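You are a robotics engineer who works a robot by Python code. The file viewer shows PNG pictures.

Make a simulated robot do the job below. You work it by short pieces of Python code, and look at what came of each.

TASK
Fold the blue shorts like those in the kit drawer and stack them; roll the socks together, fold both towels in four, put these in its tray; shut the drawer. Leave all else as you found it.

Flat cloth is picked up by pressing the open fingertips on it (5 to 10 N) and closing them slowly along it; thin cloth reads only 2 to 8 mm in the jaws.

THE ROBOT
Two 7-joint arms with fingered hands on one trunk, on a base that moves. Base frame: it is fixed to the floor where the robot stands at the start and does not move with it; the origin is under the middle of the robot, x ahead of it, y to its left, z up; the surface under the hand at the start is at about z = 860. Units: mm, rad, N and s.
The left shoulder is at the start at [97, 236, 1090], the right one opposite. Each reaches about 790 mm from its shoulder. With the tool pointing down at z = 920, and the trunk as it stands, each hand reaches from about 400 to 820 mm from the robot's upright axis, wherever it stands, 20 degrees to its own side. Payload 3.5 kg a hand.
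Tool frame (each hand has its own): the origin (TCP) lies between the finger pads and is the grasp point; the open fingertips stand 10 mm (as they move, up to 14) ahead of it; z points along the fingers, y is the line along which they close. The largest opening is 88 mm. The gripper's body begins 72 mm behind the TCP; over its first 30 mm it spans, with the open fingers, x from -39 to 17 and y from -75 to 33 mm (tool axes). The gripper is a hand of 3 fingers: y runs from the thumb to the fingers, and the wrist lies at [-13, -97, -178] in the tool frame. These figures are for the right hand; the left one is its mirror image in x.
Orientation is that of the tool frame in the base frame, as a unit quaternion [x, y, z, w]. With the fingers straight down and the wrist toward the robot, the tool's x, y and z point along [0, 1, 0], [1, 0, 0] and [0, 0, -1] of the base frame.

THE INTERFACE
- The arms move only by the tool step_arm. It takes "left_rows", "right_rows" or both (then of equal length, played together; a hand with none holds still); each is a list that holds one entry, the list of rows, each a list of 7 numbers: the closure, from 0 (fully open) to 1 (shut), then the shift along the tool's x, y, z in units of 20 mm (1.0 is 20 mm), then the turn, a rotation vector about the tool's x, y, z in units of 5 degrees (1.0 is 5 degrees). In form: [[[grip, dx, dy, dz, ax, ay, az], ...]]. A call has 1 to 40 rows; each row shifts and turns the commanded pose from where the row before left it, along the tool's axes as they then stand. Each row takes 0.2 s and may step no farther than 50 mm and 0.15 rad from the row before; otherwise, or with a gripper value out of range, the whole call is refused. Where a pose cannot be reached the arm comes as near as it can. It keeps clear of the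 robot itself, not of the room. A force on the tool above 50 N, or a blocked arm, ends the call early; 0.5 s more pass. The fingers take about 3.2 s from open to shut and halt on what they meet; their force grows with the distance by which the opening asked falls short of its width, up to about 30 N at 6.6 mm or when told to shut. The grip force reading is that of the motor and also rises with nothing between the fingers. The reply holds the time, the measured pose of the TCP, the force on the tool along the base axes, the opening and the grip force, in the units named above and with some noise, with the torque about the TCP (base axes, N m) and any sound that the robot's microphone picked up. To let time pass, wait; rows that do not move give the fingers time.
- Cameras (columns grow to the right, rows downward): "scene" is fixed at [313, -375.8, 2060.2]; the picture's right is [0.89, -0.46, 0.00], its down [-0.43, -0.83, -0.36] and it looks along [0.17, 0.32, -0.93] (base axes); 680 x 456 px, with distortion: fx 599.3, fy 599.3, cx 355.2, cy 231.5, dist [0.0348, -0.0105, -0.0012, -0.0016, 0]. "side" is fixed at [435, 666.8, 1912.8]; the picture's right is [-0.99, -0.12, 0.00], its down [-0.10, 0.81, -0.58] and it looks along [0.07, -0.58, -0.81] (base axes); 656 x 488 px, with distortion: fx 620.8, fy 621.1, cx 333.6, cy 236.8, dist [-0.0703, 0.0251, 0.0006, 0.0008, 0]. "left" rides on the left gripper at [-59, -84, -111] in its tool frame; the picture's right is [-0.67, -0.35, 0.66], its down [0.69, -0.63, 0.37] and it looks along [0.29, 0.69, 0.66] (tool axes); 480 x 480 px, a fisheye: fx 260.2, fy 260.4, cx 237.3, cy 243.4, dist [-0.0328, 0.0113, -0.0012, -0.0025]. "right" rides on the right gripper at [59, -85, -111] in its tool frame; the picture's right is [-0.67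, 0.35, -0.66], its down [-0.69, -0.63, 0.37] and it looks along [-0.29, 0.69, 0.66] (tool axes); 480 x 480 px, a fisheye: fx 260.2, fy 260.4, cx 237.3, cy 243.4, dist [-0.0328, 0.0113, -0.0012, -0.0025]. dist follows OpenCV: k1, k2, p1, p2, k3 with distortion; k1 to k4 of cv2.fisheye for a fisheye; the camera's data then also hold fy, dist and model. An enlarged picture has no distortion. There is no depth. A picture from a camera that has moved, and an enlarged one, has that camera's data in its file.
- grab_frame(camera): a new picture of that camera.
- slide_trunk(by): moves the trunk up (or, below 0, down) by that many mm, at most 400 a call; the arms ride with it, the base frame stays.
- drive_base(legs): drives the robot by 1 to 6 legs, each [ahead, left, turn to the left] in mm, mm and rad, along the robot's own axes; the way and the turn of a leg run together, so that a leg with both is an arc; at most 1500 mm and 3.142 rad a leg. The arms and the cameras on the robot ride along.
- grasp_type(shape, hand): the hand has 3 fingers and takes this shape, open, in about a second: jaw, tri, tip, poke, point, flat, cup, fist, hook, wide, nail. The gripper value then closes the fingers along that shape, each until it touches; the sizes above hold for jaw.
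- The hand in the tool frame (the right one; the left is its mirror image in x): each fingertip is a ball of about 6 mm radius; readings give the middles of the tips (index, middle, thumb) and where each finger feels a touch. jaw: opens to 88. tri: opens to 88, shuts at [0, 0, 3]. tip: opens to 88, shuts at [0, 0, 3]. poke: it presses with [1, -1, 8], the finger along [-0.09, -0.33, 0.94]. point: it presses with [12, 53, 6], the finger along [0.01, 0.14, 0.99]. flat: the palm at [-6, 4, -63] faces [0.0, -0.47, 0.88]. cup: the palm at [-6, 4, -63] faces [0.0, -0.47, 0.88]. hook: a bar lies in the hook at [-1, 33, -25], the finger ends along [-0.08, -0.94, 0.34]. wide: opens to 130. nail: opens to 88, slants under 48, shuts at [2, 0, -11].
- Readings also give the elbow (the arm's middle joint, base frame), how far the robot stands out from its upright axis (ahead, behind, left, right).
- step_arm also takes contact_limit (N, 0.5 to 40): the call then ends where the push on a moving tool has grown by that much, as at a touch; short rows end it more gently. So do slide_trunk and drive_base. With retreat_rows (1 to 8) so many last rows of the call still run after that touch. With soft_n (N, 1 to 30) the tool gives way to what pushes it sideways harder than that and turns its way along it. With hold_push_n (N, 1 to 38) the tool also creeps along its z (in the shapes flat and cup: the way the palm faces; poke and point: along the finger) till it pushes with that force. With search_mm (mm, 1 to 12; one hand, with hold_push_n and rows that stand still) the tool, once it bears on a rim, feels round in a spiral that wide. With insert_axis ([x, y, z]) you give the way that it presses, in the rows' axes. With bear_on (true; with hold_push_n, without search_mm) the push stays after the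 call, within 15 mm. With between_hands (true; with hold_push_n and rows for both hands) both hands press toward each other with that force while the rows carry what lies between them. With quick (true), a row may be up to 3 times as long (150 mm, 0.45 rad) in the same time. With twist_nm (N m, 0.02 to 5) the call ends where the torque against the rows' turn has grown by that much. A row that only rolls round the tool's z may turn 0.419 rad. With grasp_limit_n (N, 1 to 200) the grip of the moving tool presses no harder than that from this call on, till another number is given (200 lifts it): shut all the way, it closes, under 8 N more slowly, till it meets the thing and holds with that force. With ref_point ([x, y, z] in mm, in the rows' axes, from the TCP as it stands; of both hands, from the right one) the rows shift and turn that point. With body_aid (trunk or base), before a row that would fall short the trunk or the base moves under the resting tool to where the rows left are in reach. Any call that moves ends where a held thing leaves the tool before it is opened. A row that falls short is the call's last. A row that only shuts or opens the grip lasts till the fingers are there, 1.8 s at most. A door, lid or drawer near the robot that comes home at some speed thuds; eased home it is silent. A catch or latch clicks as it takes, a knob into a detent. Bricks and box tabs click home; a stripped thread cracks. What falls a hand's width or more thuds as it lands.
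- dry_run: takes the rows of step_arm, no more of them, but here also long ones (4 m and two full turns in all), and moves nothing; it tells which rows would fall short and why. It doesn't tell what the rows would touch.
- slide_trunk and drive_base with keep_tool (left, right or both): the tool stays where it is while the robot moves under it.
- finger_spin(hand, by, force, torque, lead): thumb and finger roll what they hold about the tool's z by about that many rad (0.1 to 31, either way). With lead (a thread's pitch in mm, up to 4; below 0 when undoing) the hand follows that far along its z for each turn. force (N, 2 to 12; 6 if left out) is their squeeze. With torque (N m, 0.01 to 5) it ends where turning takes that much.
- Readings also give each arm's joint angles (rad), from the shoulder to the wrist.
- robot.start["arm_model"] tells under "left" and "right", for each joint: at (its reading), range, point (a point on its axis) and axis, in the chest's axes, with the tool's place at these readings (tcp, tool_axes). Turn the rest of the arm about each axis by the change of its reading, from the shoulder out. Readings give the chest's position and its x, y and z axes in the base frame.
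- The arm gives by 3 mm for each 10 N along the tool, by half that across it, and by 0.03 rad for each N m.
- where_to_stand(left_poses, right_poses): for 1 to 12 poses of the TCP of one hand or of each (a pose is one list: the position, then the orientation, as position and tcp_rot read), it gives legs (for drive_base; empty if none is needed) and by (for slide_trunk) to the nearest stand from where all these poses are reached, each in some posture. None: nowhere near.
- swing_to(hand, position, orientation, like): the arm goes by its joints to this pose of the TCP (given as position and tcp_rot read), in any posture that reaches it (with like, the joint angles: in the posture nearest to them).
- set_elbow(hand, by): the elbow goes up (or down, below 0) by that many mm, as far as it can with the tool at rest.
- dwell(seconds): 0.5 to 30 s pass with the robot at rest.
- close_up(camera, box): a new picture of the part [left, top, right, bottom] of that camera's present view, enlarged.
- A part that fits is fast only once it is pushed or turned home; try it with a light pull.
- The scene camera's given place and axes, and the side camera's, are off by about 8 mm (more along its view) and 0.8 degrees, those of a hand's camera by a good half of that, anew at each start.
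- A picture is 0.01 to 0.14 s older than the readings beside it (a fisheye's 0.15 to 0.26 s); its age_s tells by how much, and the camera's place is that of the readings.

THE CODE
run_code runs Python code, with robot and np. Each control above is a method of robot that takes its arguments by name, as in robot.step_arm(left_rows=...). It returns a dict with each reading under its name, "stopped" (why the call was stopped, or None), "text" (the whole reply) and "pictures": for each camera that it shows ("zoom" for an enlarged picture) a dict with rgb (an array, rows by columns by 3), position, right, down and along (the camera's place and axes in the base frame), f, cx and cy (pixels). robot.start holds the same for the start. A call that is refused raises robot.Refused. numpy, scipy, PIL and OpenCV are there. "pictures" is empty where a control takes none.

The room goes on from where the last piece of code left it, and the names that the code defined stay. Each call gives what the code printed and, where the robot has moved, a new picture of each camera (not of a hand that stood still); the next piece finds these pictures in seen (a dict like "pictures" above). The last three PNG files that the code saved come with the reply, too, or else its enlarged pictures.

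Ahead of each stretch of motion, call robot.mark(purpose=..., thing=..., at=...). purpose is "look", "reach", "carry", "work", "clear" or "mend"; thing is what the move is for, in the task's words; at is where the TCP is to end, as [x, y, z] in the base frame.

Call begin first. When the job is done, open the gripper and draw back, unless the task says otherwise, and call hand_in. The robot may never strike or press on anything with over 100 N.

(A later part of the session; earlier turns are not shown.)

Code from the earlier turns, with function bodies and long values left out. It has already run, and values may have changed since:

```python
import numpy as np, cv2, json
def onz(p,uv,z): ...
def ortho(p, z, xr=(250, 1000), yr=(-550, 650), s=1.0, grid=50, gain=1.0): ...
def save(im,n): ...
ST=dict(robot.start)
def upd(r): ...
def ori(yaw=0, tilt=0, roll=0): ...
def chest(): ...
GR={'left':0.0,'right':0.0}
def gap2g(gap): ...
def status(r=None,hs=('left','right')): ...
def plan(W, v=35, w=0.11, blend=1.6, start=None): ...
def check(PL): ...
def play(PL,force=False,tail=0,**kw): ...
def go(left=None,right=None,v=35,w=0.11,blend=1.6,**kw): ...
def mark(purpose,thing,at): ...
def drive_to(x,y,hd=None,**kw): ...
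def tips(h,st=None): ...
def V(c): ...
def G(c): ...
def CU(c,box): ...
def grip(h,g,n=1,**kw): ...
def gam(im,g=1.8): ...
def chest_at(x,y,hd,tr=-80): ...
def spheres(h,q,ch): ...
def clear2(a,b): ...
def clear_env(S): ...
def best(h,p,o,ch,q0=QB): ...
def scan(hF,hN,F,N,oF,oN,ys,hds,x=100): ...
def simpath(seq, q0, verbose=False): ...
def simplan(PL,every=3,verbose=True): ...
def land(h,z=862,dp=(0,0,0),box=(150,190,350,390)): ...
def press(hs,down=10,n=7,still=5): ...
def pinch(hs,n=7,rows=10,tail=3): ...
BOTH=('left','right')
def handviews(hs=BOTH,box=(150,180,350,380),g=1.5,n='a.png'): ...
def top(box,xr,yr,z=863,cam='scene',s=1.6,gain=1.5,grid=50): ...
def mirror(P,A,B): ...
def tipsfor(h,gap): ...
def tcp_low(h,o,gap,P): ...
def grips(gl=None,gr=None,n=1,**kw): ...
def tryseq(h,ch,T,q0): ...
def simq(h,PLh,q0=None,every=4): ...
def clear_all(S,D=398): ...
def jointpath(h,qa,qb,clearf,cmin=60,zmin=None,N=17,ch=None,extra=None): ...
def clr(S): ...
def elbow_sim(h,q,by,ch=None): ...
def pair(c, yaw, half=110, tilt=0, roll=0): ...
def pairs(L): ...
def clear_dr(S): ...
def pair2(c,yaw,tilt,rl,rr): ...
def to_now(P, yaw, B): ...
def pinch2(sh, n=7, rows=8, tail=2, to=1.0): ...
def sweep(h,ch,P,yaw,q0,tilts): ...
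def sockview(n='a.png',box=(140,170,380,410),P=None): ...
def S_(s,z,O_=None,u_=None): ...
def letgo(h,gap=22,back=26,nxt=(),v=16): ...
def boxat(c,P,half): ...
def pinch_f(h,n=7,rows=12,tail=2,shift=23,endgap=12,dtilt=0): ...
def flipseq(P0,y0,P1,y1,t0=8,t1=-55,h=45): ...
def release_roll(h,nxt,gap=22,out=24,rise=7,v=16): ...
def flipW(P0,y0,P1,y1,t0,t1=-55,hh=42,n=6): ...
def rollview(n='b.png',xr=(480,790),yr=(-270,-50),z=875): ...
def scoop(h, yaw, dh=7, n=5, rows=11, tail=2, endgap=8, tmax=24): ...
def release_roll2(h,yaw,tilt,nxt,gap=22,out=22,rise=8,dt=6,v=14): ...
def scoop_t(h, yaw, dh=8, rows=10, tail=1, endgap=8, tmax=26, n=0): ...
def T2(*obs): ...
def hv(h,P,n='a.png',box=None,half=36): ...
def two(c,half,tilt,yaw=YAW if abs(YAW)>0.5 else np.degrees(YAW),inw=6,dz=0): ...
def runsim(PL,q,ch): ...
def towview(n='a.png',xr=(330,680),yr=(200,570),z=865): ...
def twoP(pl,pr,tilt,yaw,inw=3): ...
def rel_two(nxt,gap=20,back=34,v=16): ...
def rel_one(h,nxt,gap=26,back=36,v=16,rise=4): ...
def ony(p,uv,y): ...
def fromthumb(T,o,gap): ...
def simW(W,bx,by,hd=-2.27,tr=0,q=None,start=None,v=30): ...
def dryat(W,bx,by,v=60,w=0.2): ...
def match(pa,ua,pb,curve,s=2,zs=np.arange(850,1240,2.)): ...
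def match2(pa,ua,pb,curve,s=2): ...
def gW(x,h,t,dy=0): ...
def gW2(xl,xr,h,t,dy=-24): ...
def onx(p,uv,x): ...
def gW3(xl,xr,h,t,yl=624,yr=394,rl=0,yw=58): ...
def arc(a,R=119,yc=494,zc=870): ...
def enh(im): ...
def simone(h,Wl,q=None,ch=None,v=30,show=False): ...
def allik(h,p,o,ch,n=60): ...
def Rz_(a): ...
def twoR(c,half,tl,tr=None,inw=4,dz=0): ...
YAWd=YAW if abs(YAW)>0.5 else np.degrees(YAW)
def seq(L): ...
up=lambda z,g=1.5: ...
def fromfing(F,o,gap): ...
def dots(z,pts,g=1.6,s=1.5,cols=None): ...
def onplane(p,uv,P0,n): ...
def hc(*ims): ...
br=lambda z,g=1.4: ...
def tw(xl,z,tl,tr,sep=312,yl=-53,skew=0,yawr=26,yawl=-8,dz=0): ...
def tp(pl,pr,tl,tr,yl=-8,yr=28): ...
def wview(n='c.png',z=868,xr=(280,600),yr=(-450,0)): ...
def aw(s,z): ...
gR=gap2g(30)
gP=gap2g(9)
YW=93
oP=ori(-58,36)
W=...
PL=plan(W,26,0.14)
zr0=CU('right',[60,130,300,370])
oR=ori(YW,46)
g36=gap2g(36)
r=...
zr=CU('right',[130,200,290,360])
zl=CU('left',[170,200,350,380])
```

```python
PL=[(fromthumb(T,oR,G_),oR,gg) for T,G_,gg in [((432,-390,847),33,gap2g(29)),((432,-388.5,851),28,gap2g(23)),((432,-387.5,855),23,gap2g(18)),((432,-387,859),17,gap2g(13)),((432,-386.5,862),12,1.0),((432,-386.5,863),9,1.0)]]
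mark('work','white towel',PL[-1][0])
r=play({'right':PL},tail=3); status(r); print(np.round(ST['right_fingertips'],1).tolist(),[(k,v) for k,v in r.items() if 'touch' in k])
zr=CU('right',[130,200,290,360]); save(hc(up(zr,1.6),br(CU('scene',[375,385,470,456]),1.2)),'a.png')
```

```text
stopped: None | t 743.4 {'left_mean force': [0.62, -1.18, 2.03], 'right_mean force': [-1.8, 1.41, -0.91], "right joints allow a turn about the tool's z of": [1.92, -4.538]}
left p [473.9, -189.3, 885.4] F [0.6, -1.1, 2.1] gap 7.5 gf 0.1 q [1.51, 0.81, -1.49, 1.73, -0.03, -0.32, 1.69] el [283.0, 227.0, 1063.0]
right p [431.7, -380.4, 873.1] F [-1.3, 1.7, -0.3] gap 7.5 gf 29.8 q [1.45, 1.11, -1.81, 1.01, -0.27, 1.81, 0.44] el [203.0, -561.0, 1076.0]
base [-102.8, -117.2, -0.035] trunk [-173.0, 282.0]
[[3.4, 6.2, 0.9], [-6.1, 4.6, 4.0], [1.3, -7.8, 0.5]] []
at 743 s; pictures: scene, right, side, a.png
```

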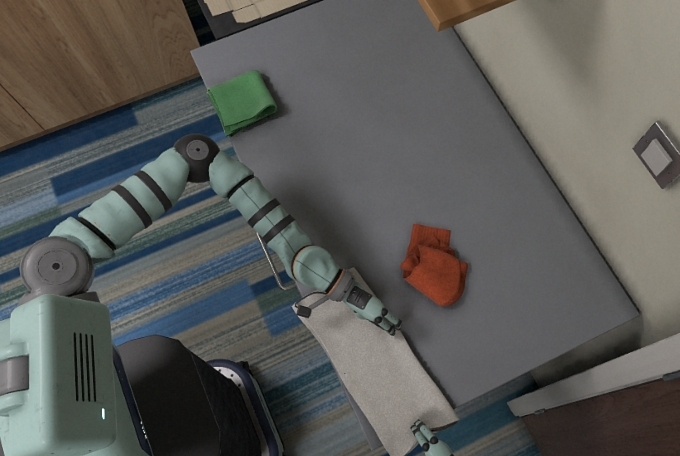

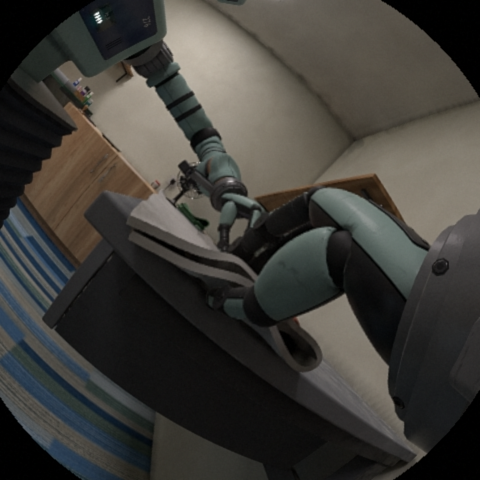

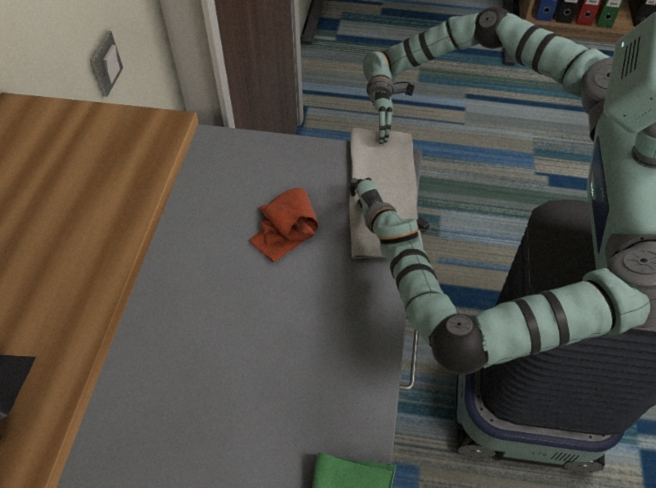

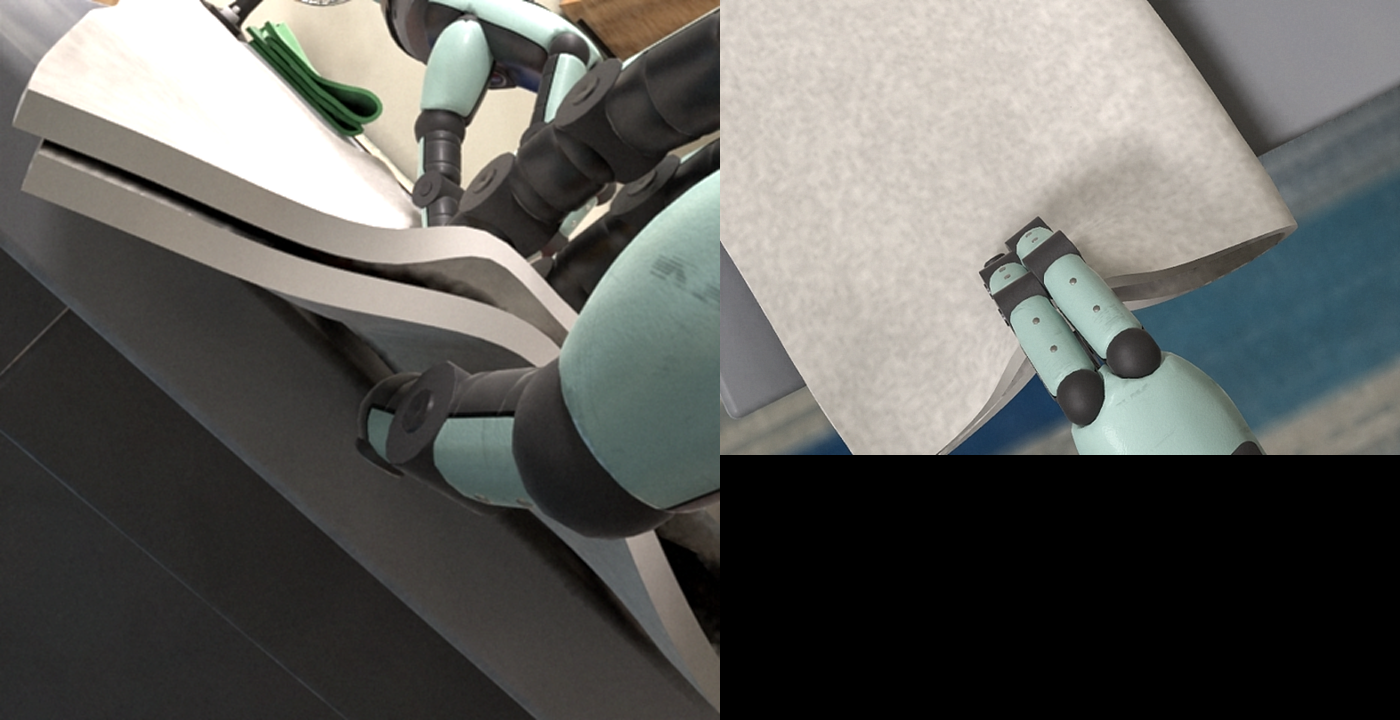

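```python
def awa(a,R): return aw(-R*np.cos(np.radians(a)),870+R*np.sin(np.radians(a)))
mark('work','white towel',awa(78,156))
r=go(right=[(awa(14,163),ori(YW,43),1),(awa(32,160),ori(YW,36),1),(awa(55,158),ori(YW,23),1),(awa(78,156),ori(YW,7),1)],v=20,tail=1,grasp_limit_n=16); status(r)
print(np.round(ST['right_fingertips'],1).tolist())
save(hc(br(CU('side',[320,60,460,285]),1.4),br(CU('scene',[270,240,470,440]),1.2),br(G('left'),1.3)),'a.png')
```

```text
stopped: None | t 746.6 {"right joints allow a turn about the tool's z of": [0.873, -5.236]}
left p [474.2, -189.4, 885.3] F [1.1, -1.6, 1.6] gap 7.5 gf 0.0 q [1.51, 0.81, -1.49, 1.73, -0.03, -0.32, 1.69] el [282.0, 227.0, 1063.0]
right p [419.8, -244.8, 1021.1] F [-0.5, -1.1, -1.3] gap 0.0 gf 16.2 q [2.29, 1.09, -2.09, 1.57, -0.49, 1.1, 1.48] el [195.0, -504.0, 1264.0]
base [-102.8, -117.2, -0.035] trunk [-173.0, 282.0]
[[5.3, 6.6, 1.9], [-11.1, 2.2, 5.3], [0.6, -8.4, 2.8]]
at 747 s; pictures: scene, right, side, a.png
```

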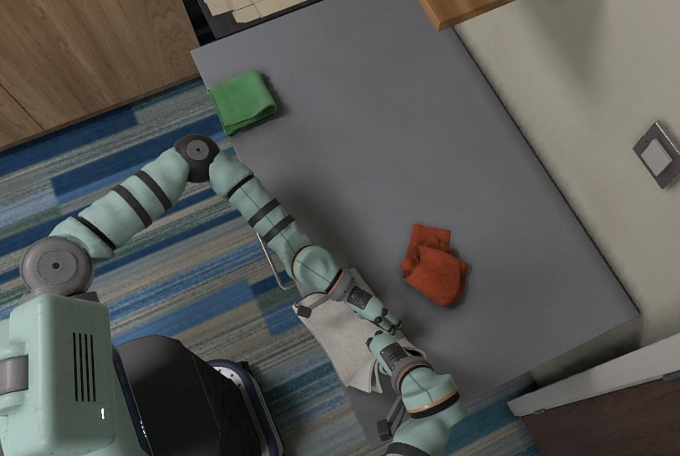

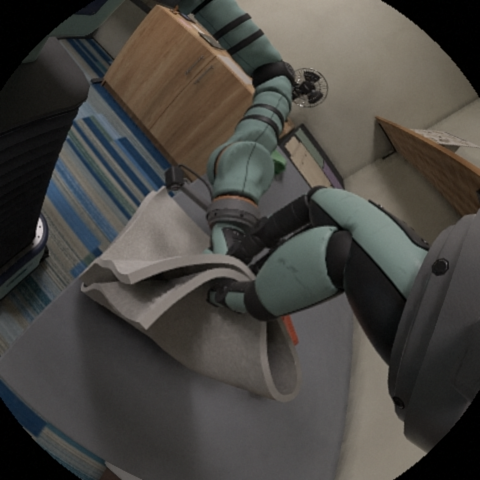

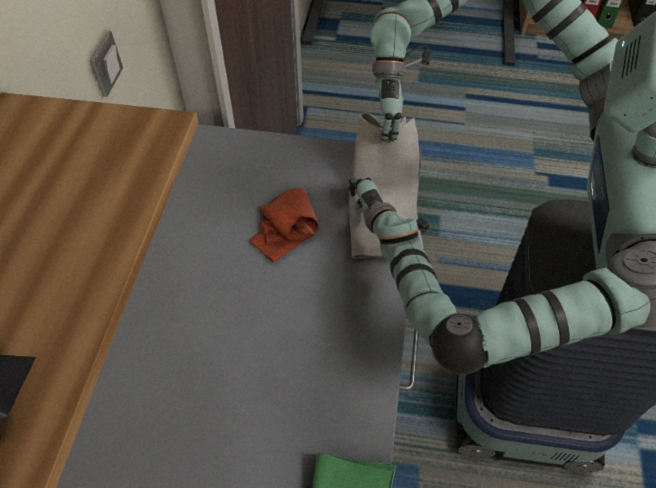

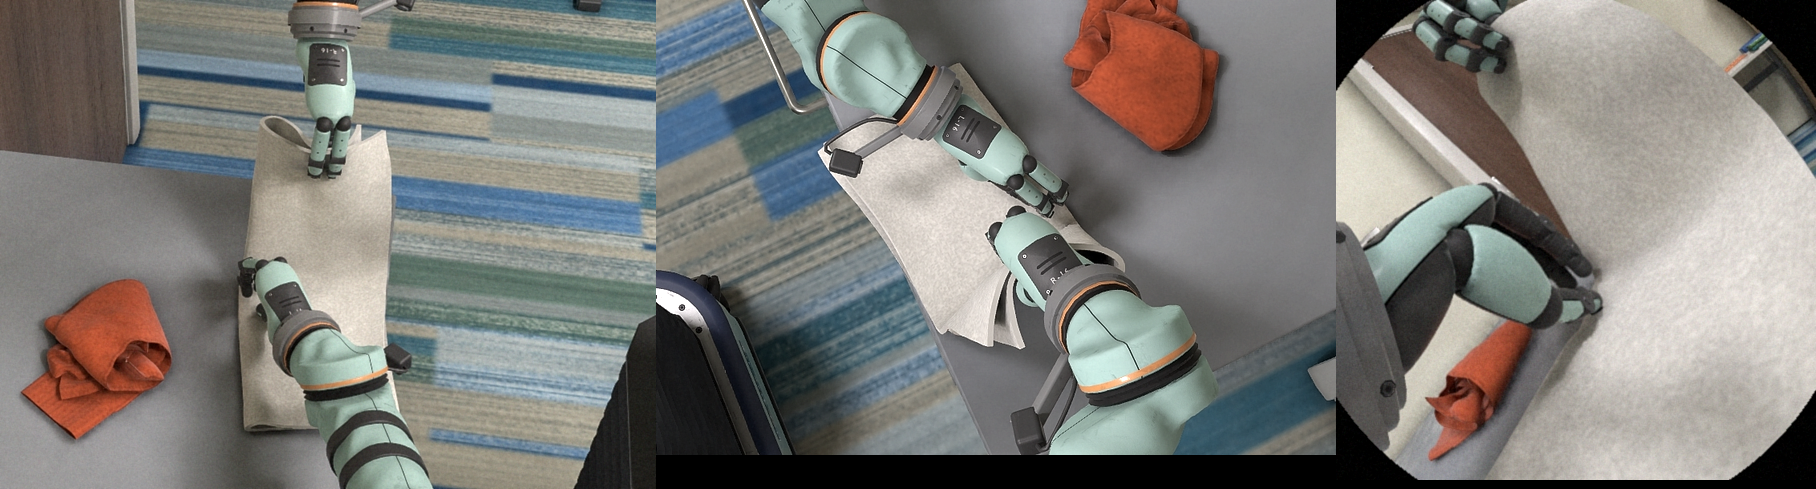

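```python
WR=[(awa(86,155),ori(YW,2),1),(aw(22,1018),ori(YW,-7),1),(aw(70,984),ori(YW,-21),1),(aw(104,950),ori(YW,-32),1),(aw(126,926),ori(YW,-39),1)]
WLf=[((470,-150,912),ori(-58,36),gP),((460,-60,950),ori(-50,35),gP),((450,50,980),ori(-35,35),gap2g(20)),((440,140,995),ori(-18,36),gap2g(30)),((435,200,1000),ori(-6,38),gap2g(34))]
PL=plan({'left':WLf,'right':WR},26,0.11); print(len(PL['left']),check(PL),simplan(PL,verbose=False))
mark('work','white towel',WR[-1][0])
r=play(PL,tail=1); status(r)
zs=CU('scene',[275,250,405,380]); zd=CU('side',[335,175,445,280]); zr=CU('right',[60,150,340,430])
save(hc(up(zs,1.2),up(zd,1.4))[:, :1990],'a.png'); save(cv2.resize(br(zr,1.5),None,fx=2,fy=2,interpolation=cv2.INTER_CUBIC),'b.png')
```

```text
18 ['every row is in reach'] [99.79 45.93  0.14]
stopped: None | t 752.6 {"left joints allow a turn about the tool's z of": [0.524, -0.873], "right joints allow a turn about the tool's z of": [0.524, -0.524]}
left p [435.2, 202.0, 998.2] F [2.1, -1.1, 1.5] gap 32.0 gf 0.0 q [1.48, 1.94, -1.5, 2.38, 0.22, -0.78, 2.05] el [42.0, 404.0, 1185.0]
right p [404.2, -87.2, 927.1] F [1.0, -0.7, -0.3] gap 0.0 gf 16.3 q [2.28, 0.27, -2.01, 1.18, -1.18, 1.38, 2.15] el [252.0, -269.0, 1229.0]
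base [-102.8, -117.2, -0.035] trunk [-173.0, 282.0]
at 753 s; pictures: scene, right, left, side, a.png, b.png
```

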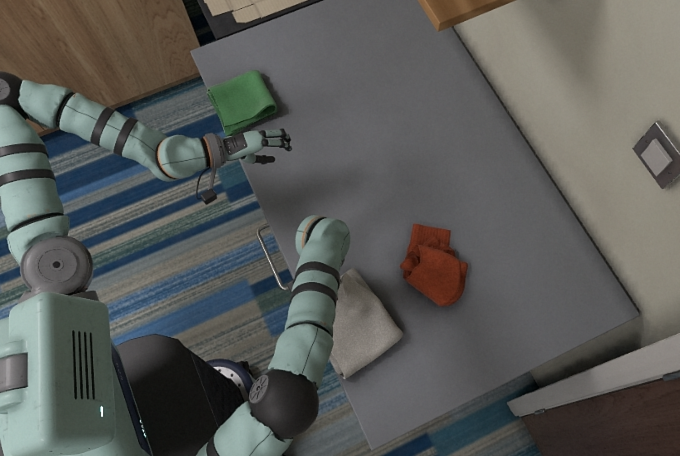

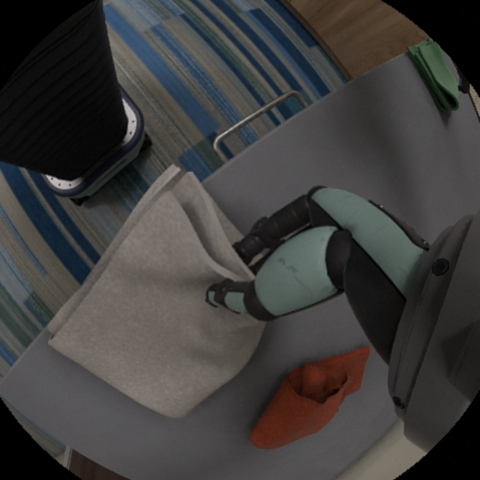

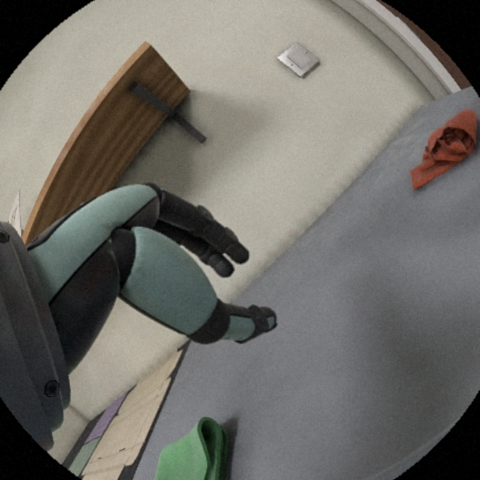

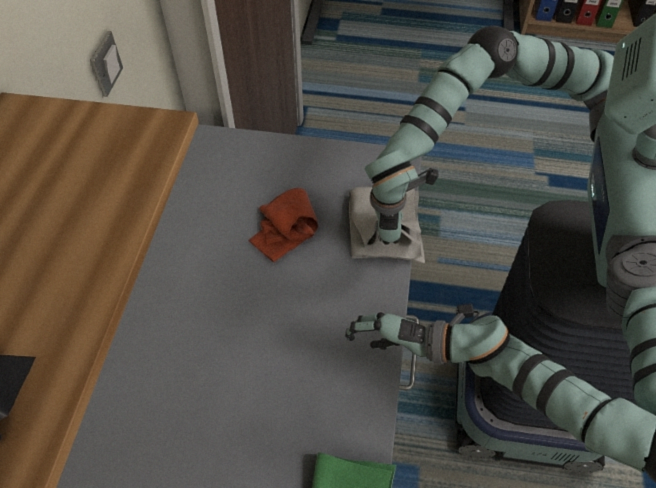

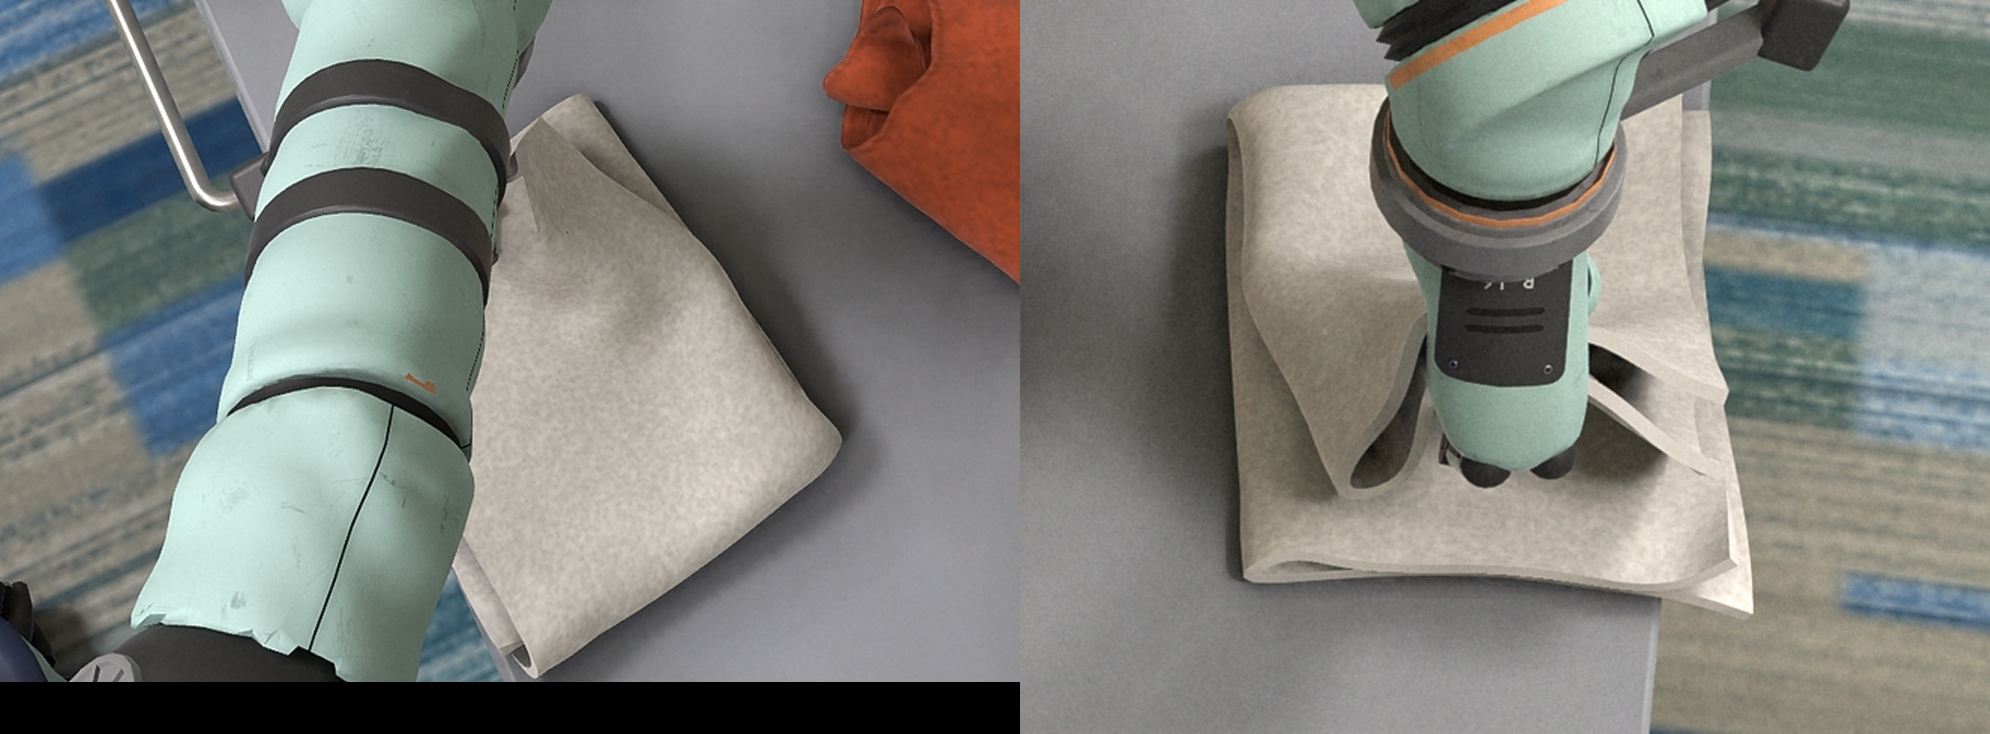

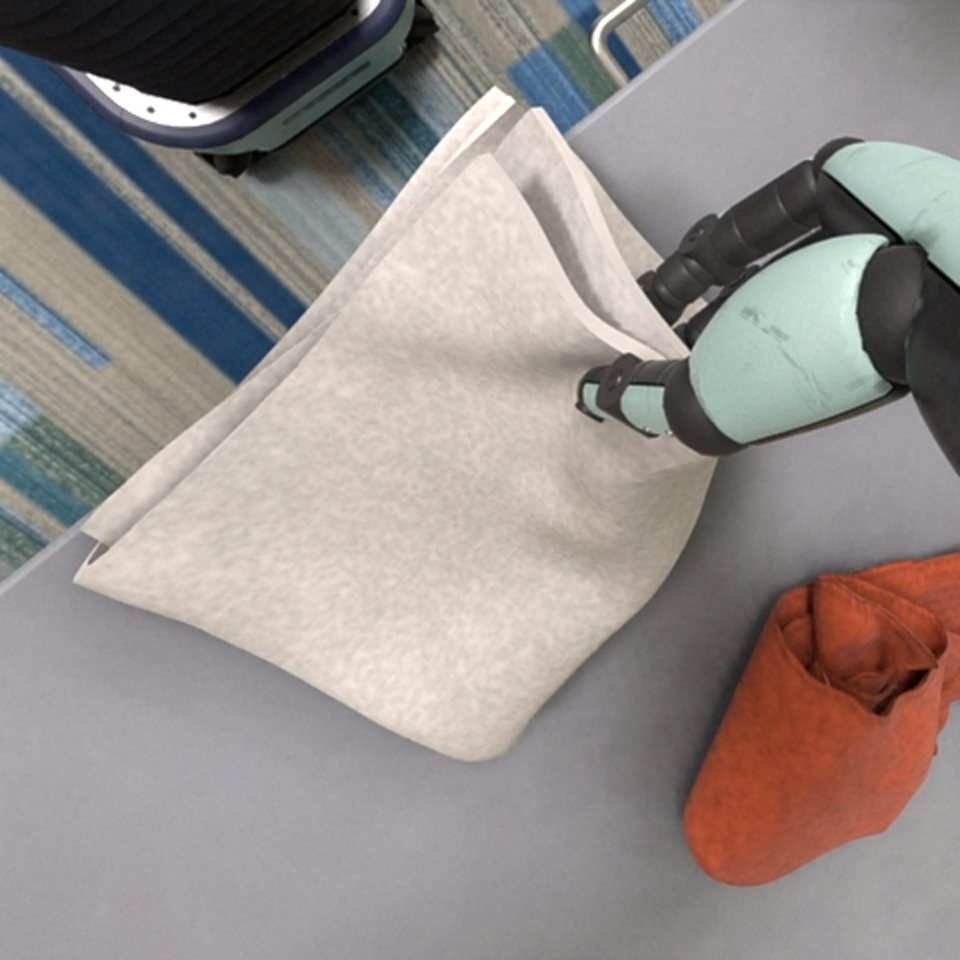

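```python
D=lambda x,y:(x-1020,y)
for n,a,b in [('bottom',(497,88),D(1753,610)),('3rd',(535,108),D(1720,476)),('top',(488,154),D(1728,392))]: print(n,T2((zr,a,2),(zd,b,1.5)))
print('2nd',onz(zd,np.array(D(1733,562))/1.5,874).round())
print('spine near',T2((zr,(75,580),2),(zs,(537,677),1.5)),'inner',T2((zr,(92,562),2),(zs,(527,664),1.5)),'spine far',T2((zr,(480,760),2),(zs,(841,440),1.5)))
print('low bulb',T2((zs,(590,95),1.5),(zd,D(1245,575),1.5)),'top bulb',T2((zs,(541,116),1.5),(zd,D(1350,497),1.5)))
print('mid low edge',onz(zd,np.array(D(1490,572))/1.5,868).round(), tips('right').round(1))
```

```text
bottom (array([326.3, -53.8, 857. ]), [1.0, 1.0])
3rd (array([342.2, -59. , 915.5]), [0.2, 0.2])
top (array([343.1, -76.7, 931.9]), [0.8, 0.8])
2nd [333. -59. 874.]
spine near (array([ 355.7, -236.9,  878.3]), [1.6, 1.6]) inner (array([ 354.8, -231. ,  877.9]), [1.8, 1.8]) spine far (array([ 493.4, -214. ,  880.6]), [1.6, 1.6])
low bulb (array([475.7, -44.7, 863.2]), [0.9, 0.9]) top bulb (array([448.8, -52.7, 897.2]), [2.6, 2.6])
mid low edge [403. -51. 868.] [[399.7 -83.6 921.7]
 [416.  -88.2 922. ]
 [403.7 -95.9 930.7]]
at 753 s; pictures: none, as the robot has not moved
```

```python
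tg=np.array([401.5,-70,891.])
mark('work','white towel',tg)
r=go(right=[((402.5,-76,908),ori(YW,-44),1),(tg,ori(YW,-48),1)],v=9,tail=1); status(r,['right'])
zd=CU('side',[335,175,445,280]); zr=CU('right',[60,130,340,410])
save(hc(up(zr,1.5),up(zd,1.4)),'a.png')
```

```text
stopped: None | t 754.8 {"right joints allow a turn about the tool's z of": [0.698, -0.175]}
right p [401.4, -70.1, 891.2] F [1.3, -1.9, 0.7] gap 0.0 gf 15.9 q [2.05, 0.13, -1.72, 0.98, -1.75, 1.75, 2.13] el [266.0, -246.0, 1153.0]
base [-102.8, -117.2, -0.035] trunk [-173.0, 282.0]
at 755 s; pictures: scene, right, side, a.png
```

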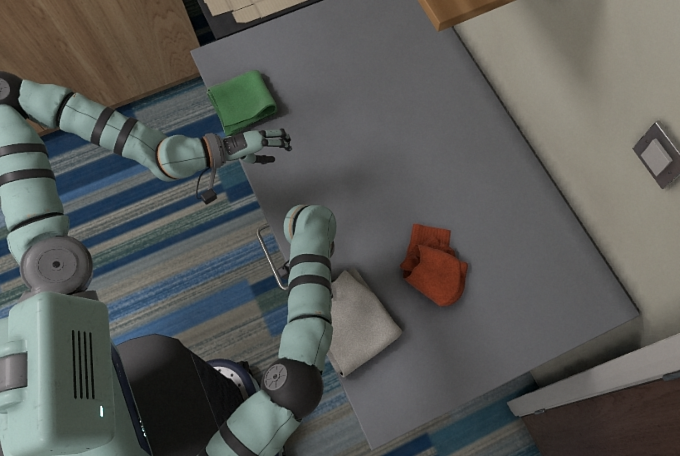

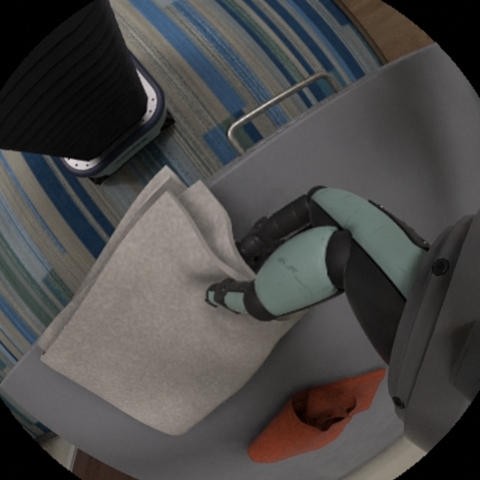

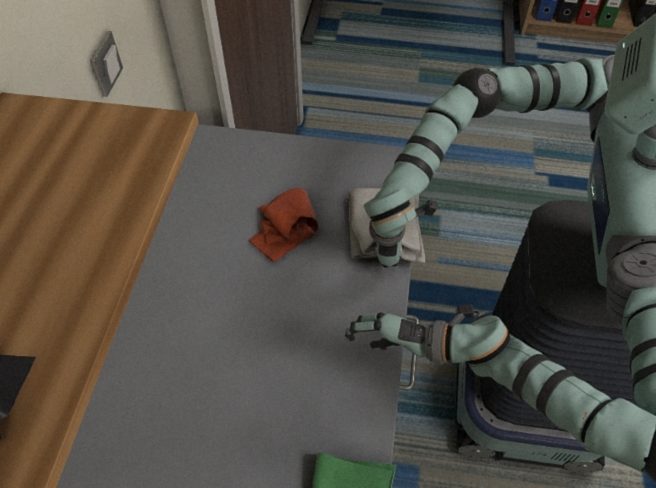

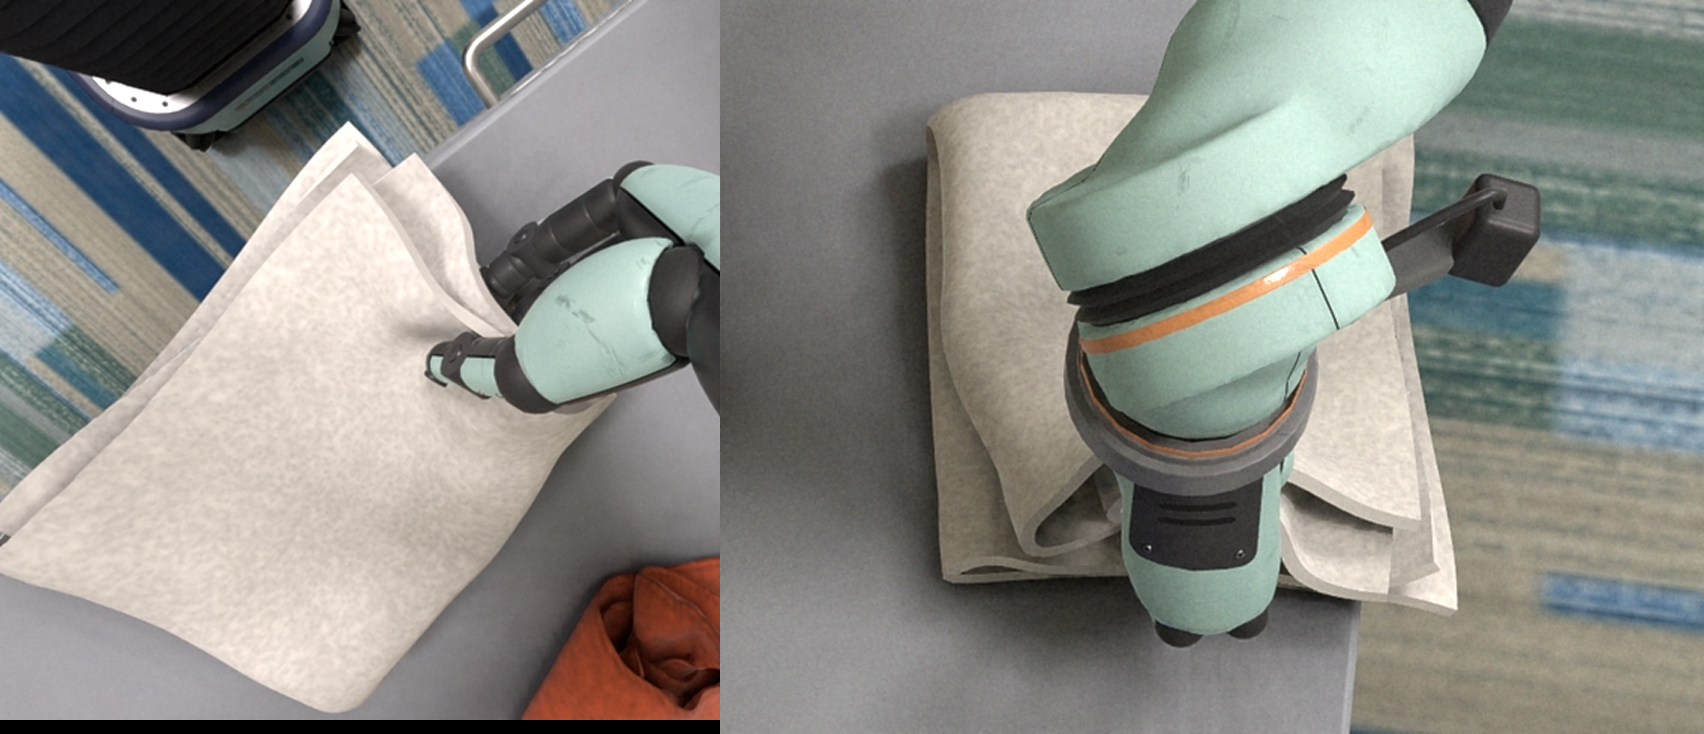

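```python
g=gap2g(24)
PL=release_roll2('right',YW,-48,[((401,-30,925),ori(YW-3,-22),g)],gap=24,out=26,rise=6,dt=14,v=11)
print(check(PL),simplan(PL,verbose=False))
mark('clear','white towel',(401,-30,925))
r=play(PL,tail=1); status(r,['right']); print(np.round(ST['right_fingertips'],1).tolist())
zd=CU('side',[335,175,445,280]); zr=CU('right',[30,130,330,430])
save(hc(up(zr,1.5),up(zd,1.4)),'a.png')
```

```text
['every row is in reach'] [128.22  65.71   0.52]
stopped: None | t 757.5 {"right joints allow a turn about the tool's z of": [0.349, -0.698]}
right p [400.4, -29.9, 924.6] F [0.9, -1.7, -2.0] gap 24.1 gf 0.1 q [1.95, 0.34, -1.45, 1.2, -1.68, 1.46, 2.34] el [282.0, -311.0, 1151.0]
base [-102.8, -117.2, -0.035] trunk [-173.0, 282.0]
[[5.2, 18.4, 3.2], [-9.0, 18.1, 3.8], [-0.1, -19.3, 1.7]]
at 758 s; pictures: scene, right, side, a.png
```

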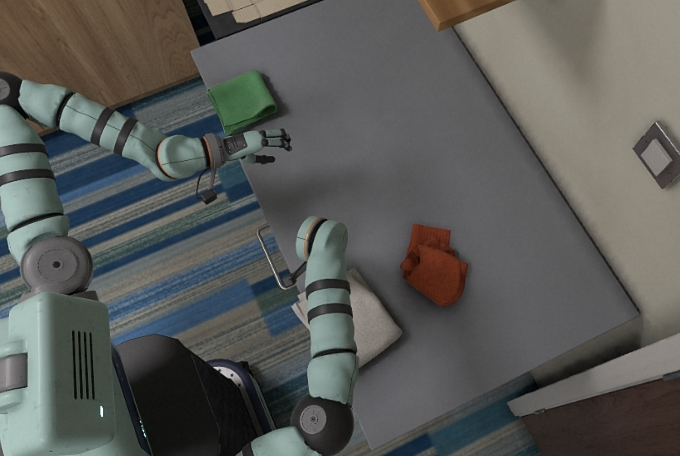

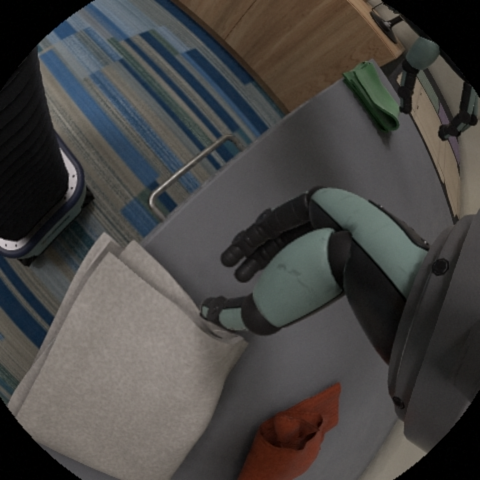

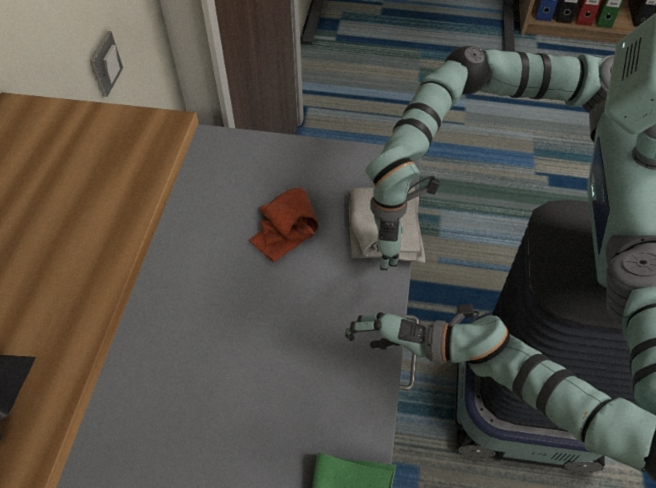

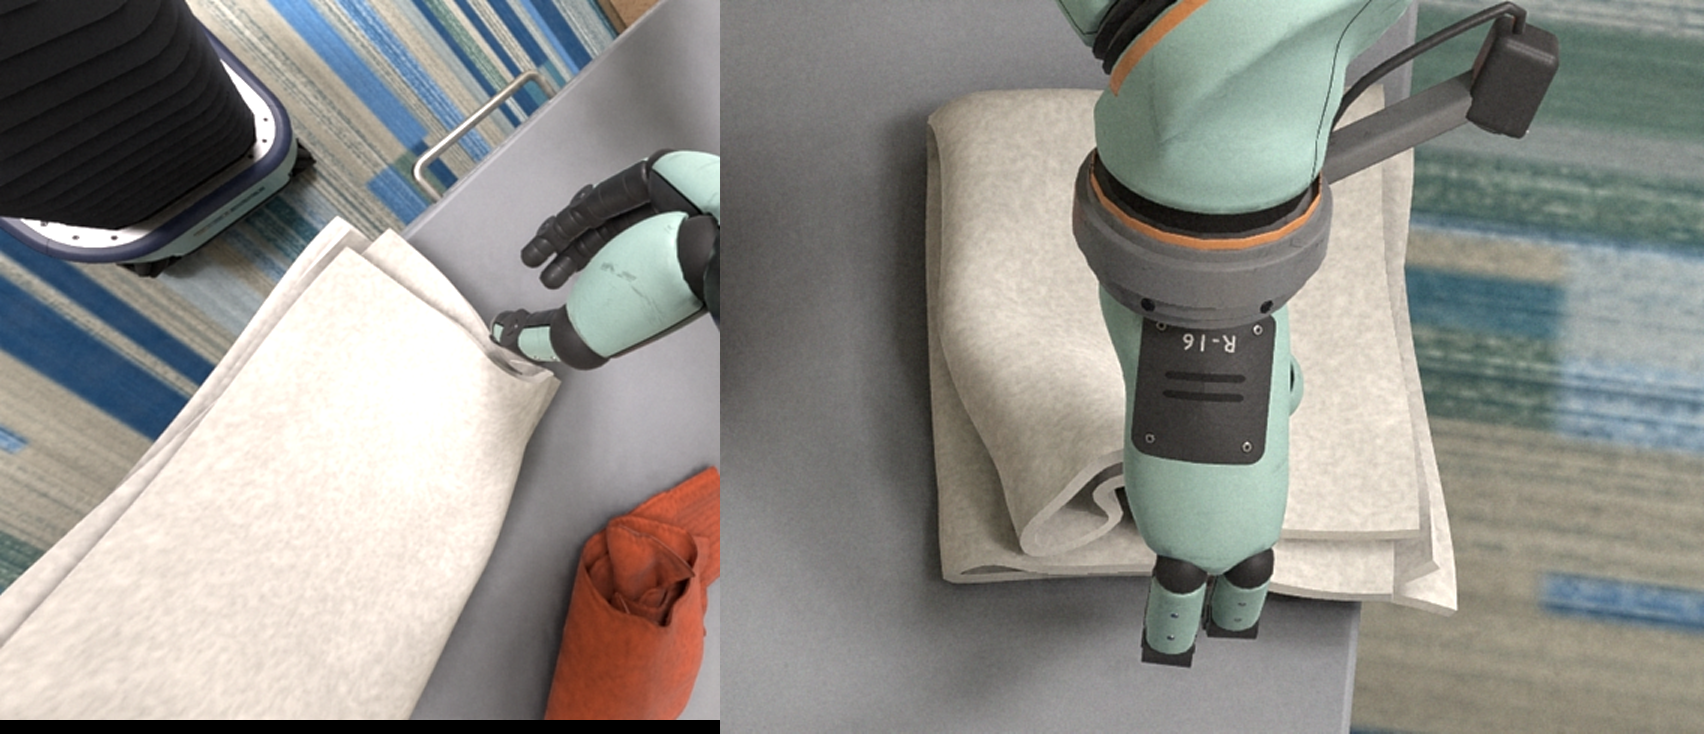

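```python
zs=CU('scene',[385,210,485,315]); zd=CU('side',[240,180,330,270]); zr=CU('right',[215,365,355,480]); zl=CU('left',[395,100,480,200])
e2=lambda z: cv2.resize(enh(z['rgb']),None,fx=1.4,fy=1.4,interpolation=cv2.INTER_CUBIC)
save(hc(e2(zs),e2(zd)),'a.png'); save(hc(e2(zr),e2(zl)),'b.png'); save(ortho(zs,885,(520,720),(-230,10),4,50,1.5),'c.png')
```

```text
at 758 s; pictures: a.png, b.png, c.png
```

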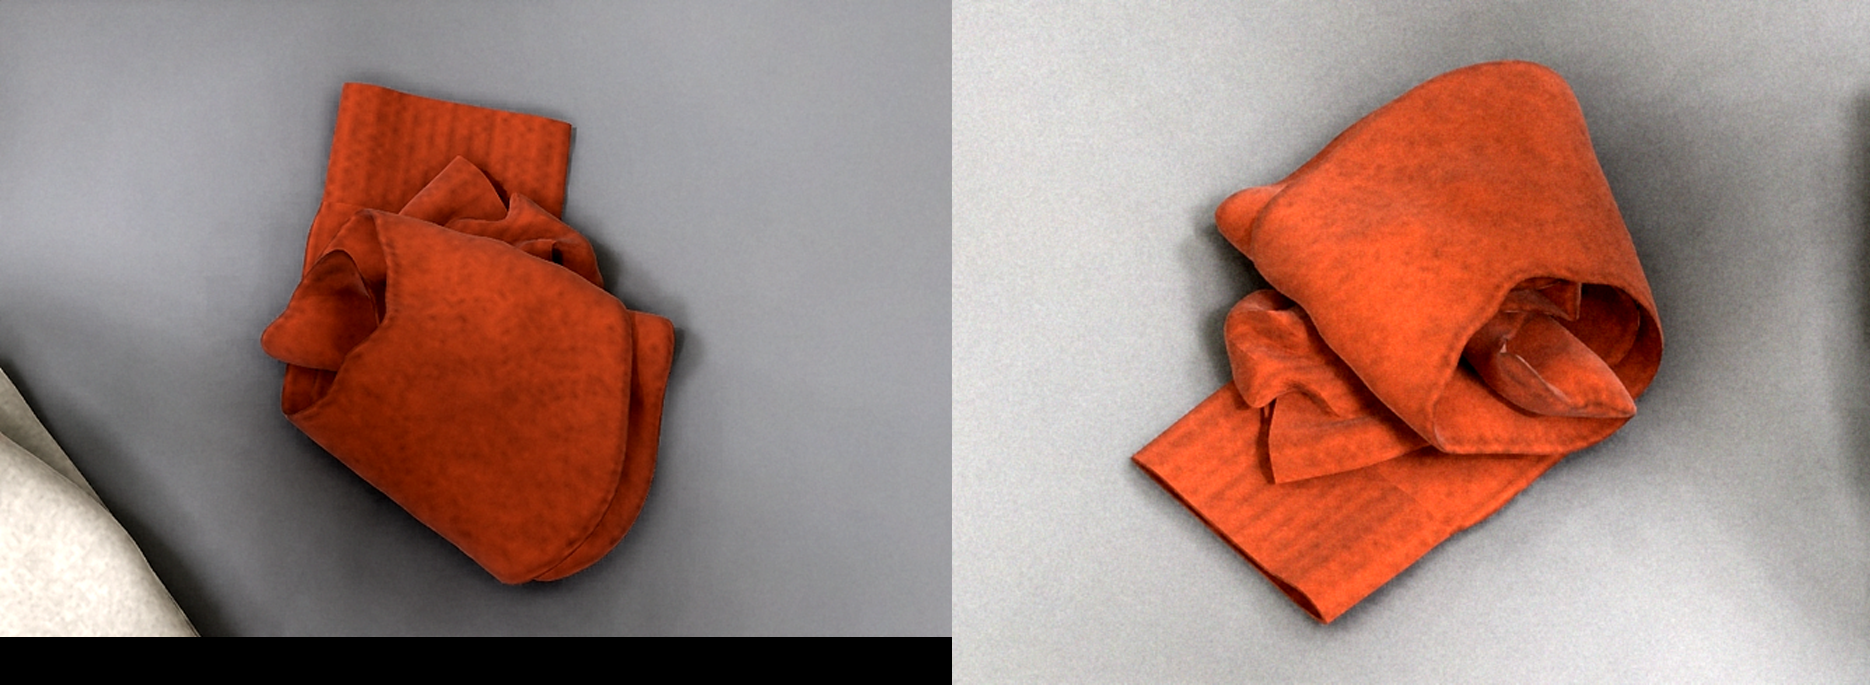

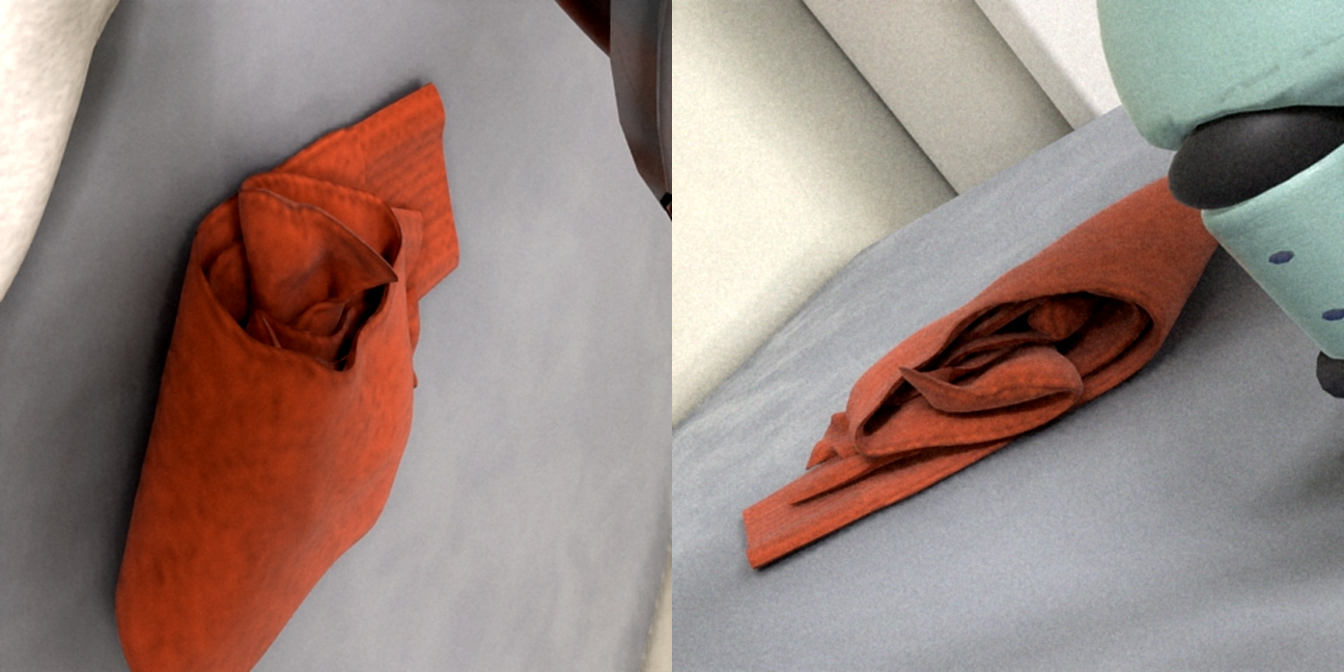

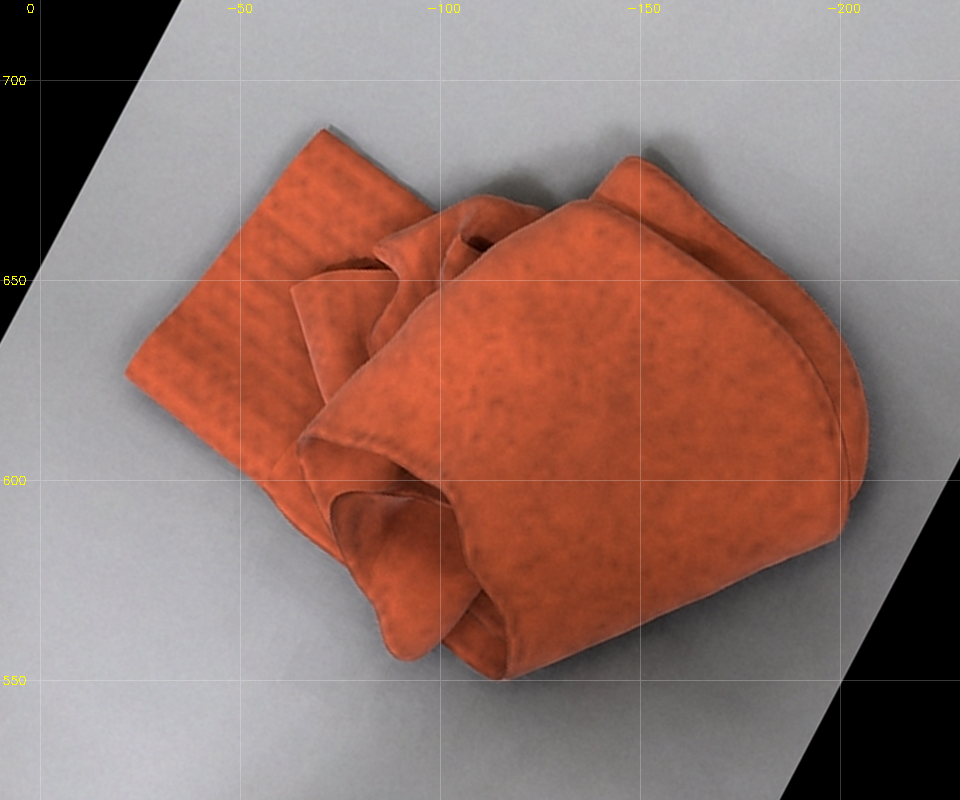

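```python
mark('reach','socks',(598,-121,935))
r=upd(robot.grasp_type(shape='wide',hand='right')); GR['right']=0.0
print(ST['right_finger_gap'],np.round(ST['right_fingertips'],1).tolist())
oS=ori(30,8)
PL=plan({'right':[((470,-70,975),ori(68,-8),0.14),((560,-115,965),ori(40,4),0.14),((598,-121,932),oS,0.14)]},30,0.13); print(check(PL),simplan(PL,verbose=False))
r=play(PL,tail=1); status(r,['right']); print(np.round(ST['right_fingertips'],1).tolist(),tips('right').round(1))
zr=CU('right',[80,170,400,480]); zd=CU('side',[230,150,350,275]); save(hc(up(zr,1.6),up(zd,1.5)),'a.png'); wview('c.png',z=870,xr=(300,540),yr=(-300,0))
```

```text
126.5 [[4.8, 70.0, -10.6], [-9.7, 68.5, -10.2], [-0.7, -68.5, -11.0]]
['every row is in reach'] [163.8  117.04   0.02]
stopped: None | t 761.0 {"right joints allow a turn about the tool's z of": [0.0, -0.698]}
right p [598.2, -121.5, 931.8] F [-1.0, 1.0, 1.3] gap 111.5 gf 0.1 q [1.46, 0.35, -0.67, 1.06, -2.7, 1.32, 3.02] el [278.0, -366.0, 1023.0]
base [-102.8, -117.2, -0.037] trunk [-173.0, 282.0]
[[5.1, 60.9, -4.4], [-9.1, 62.2, -4.1], [-0.4, -61.9, -5.2]] [[ 647.5  -87.4  944.6]
 [ 655.7  -99.   944.5]
 [ 544.6 -152.7  928.4]]
at 761 s; pictures: scene, right, side, a.png, c.png
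```

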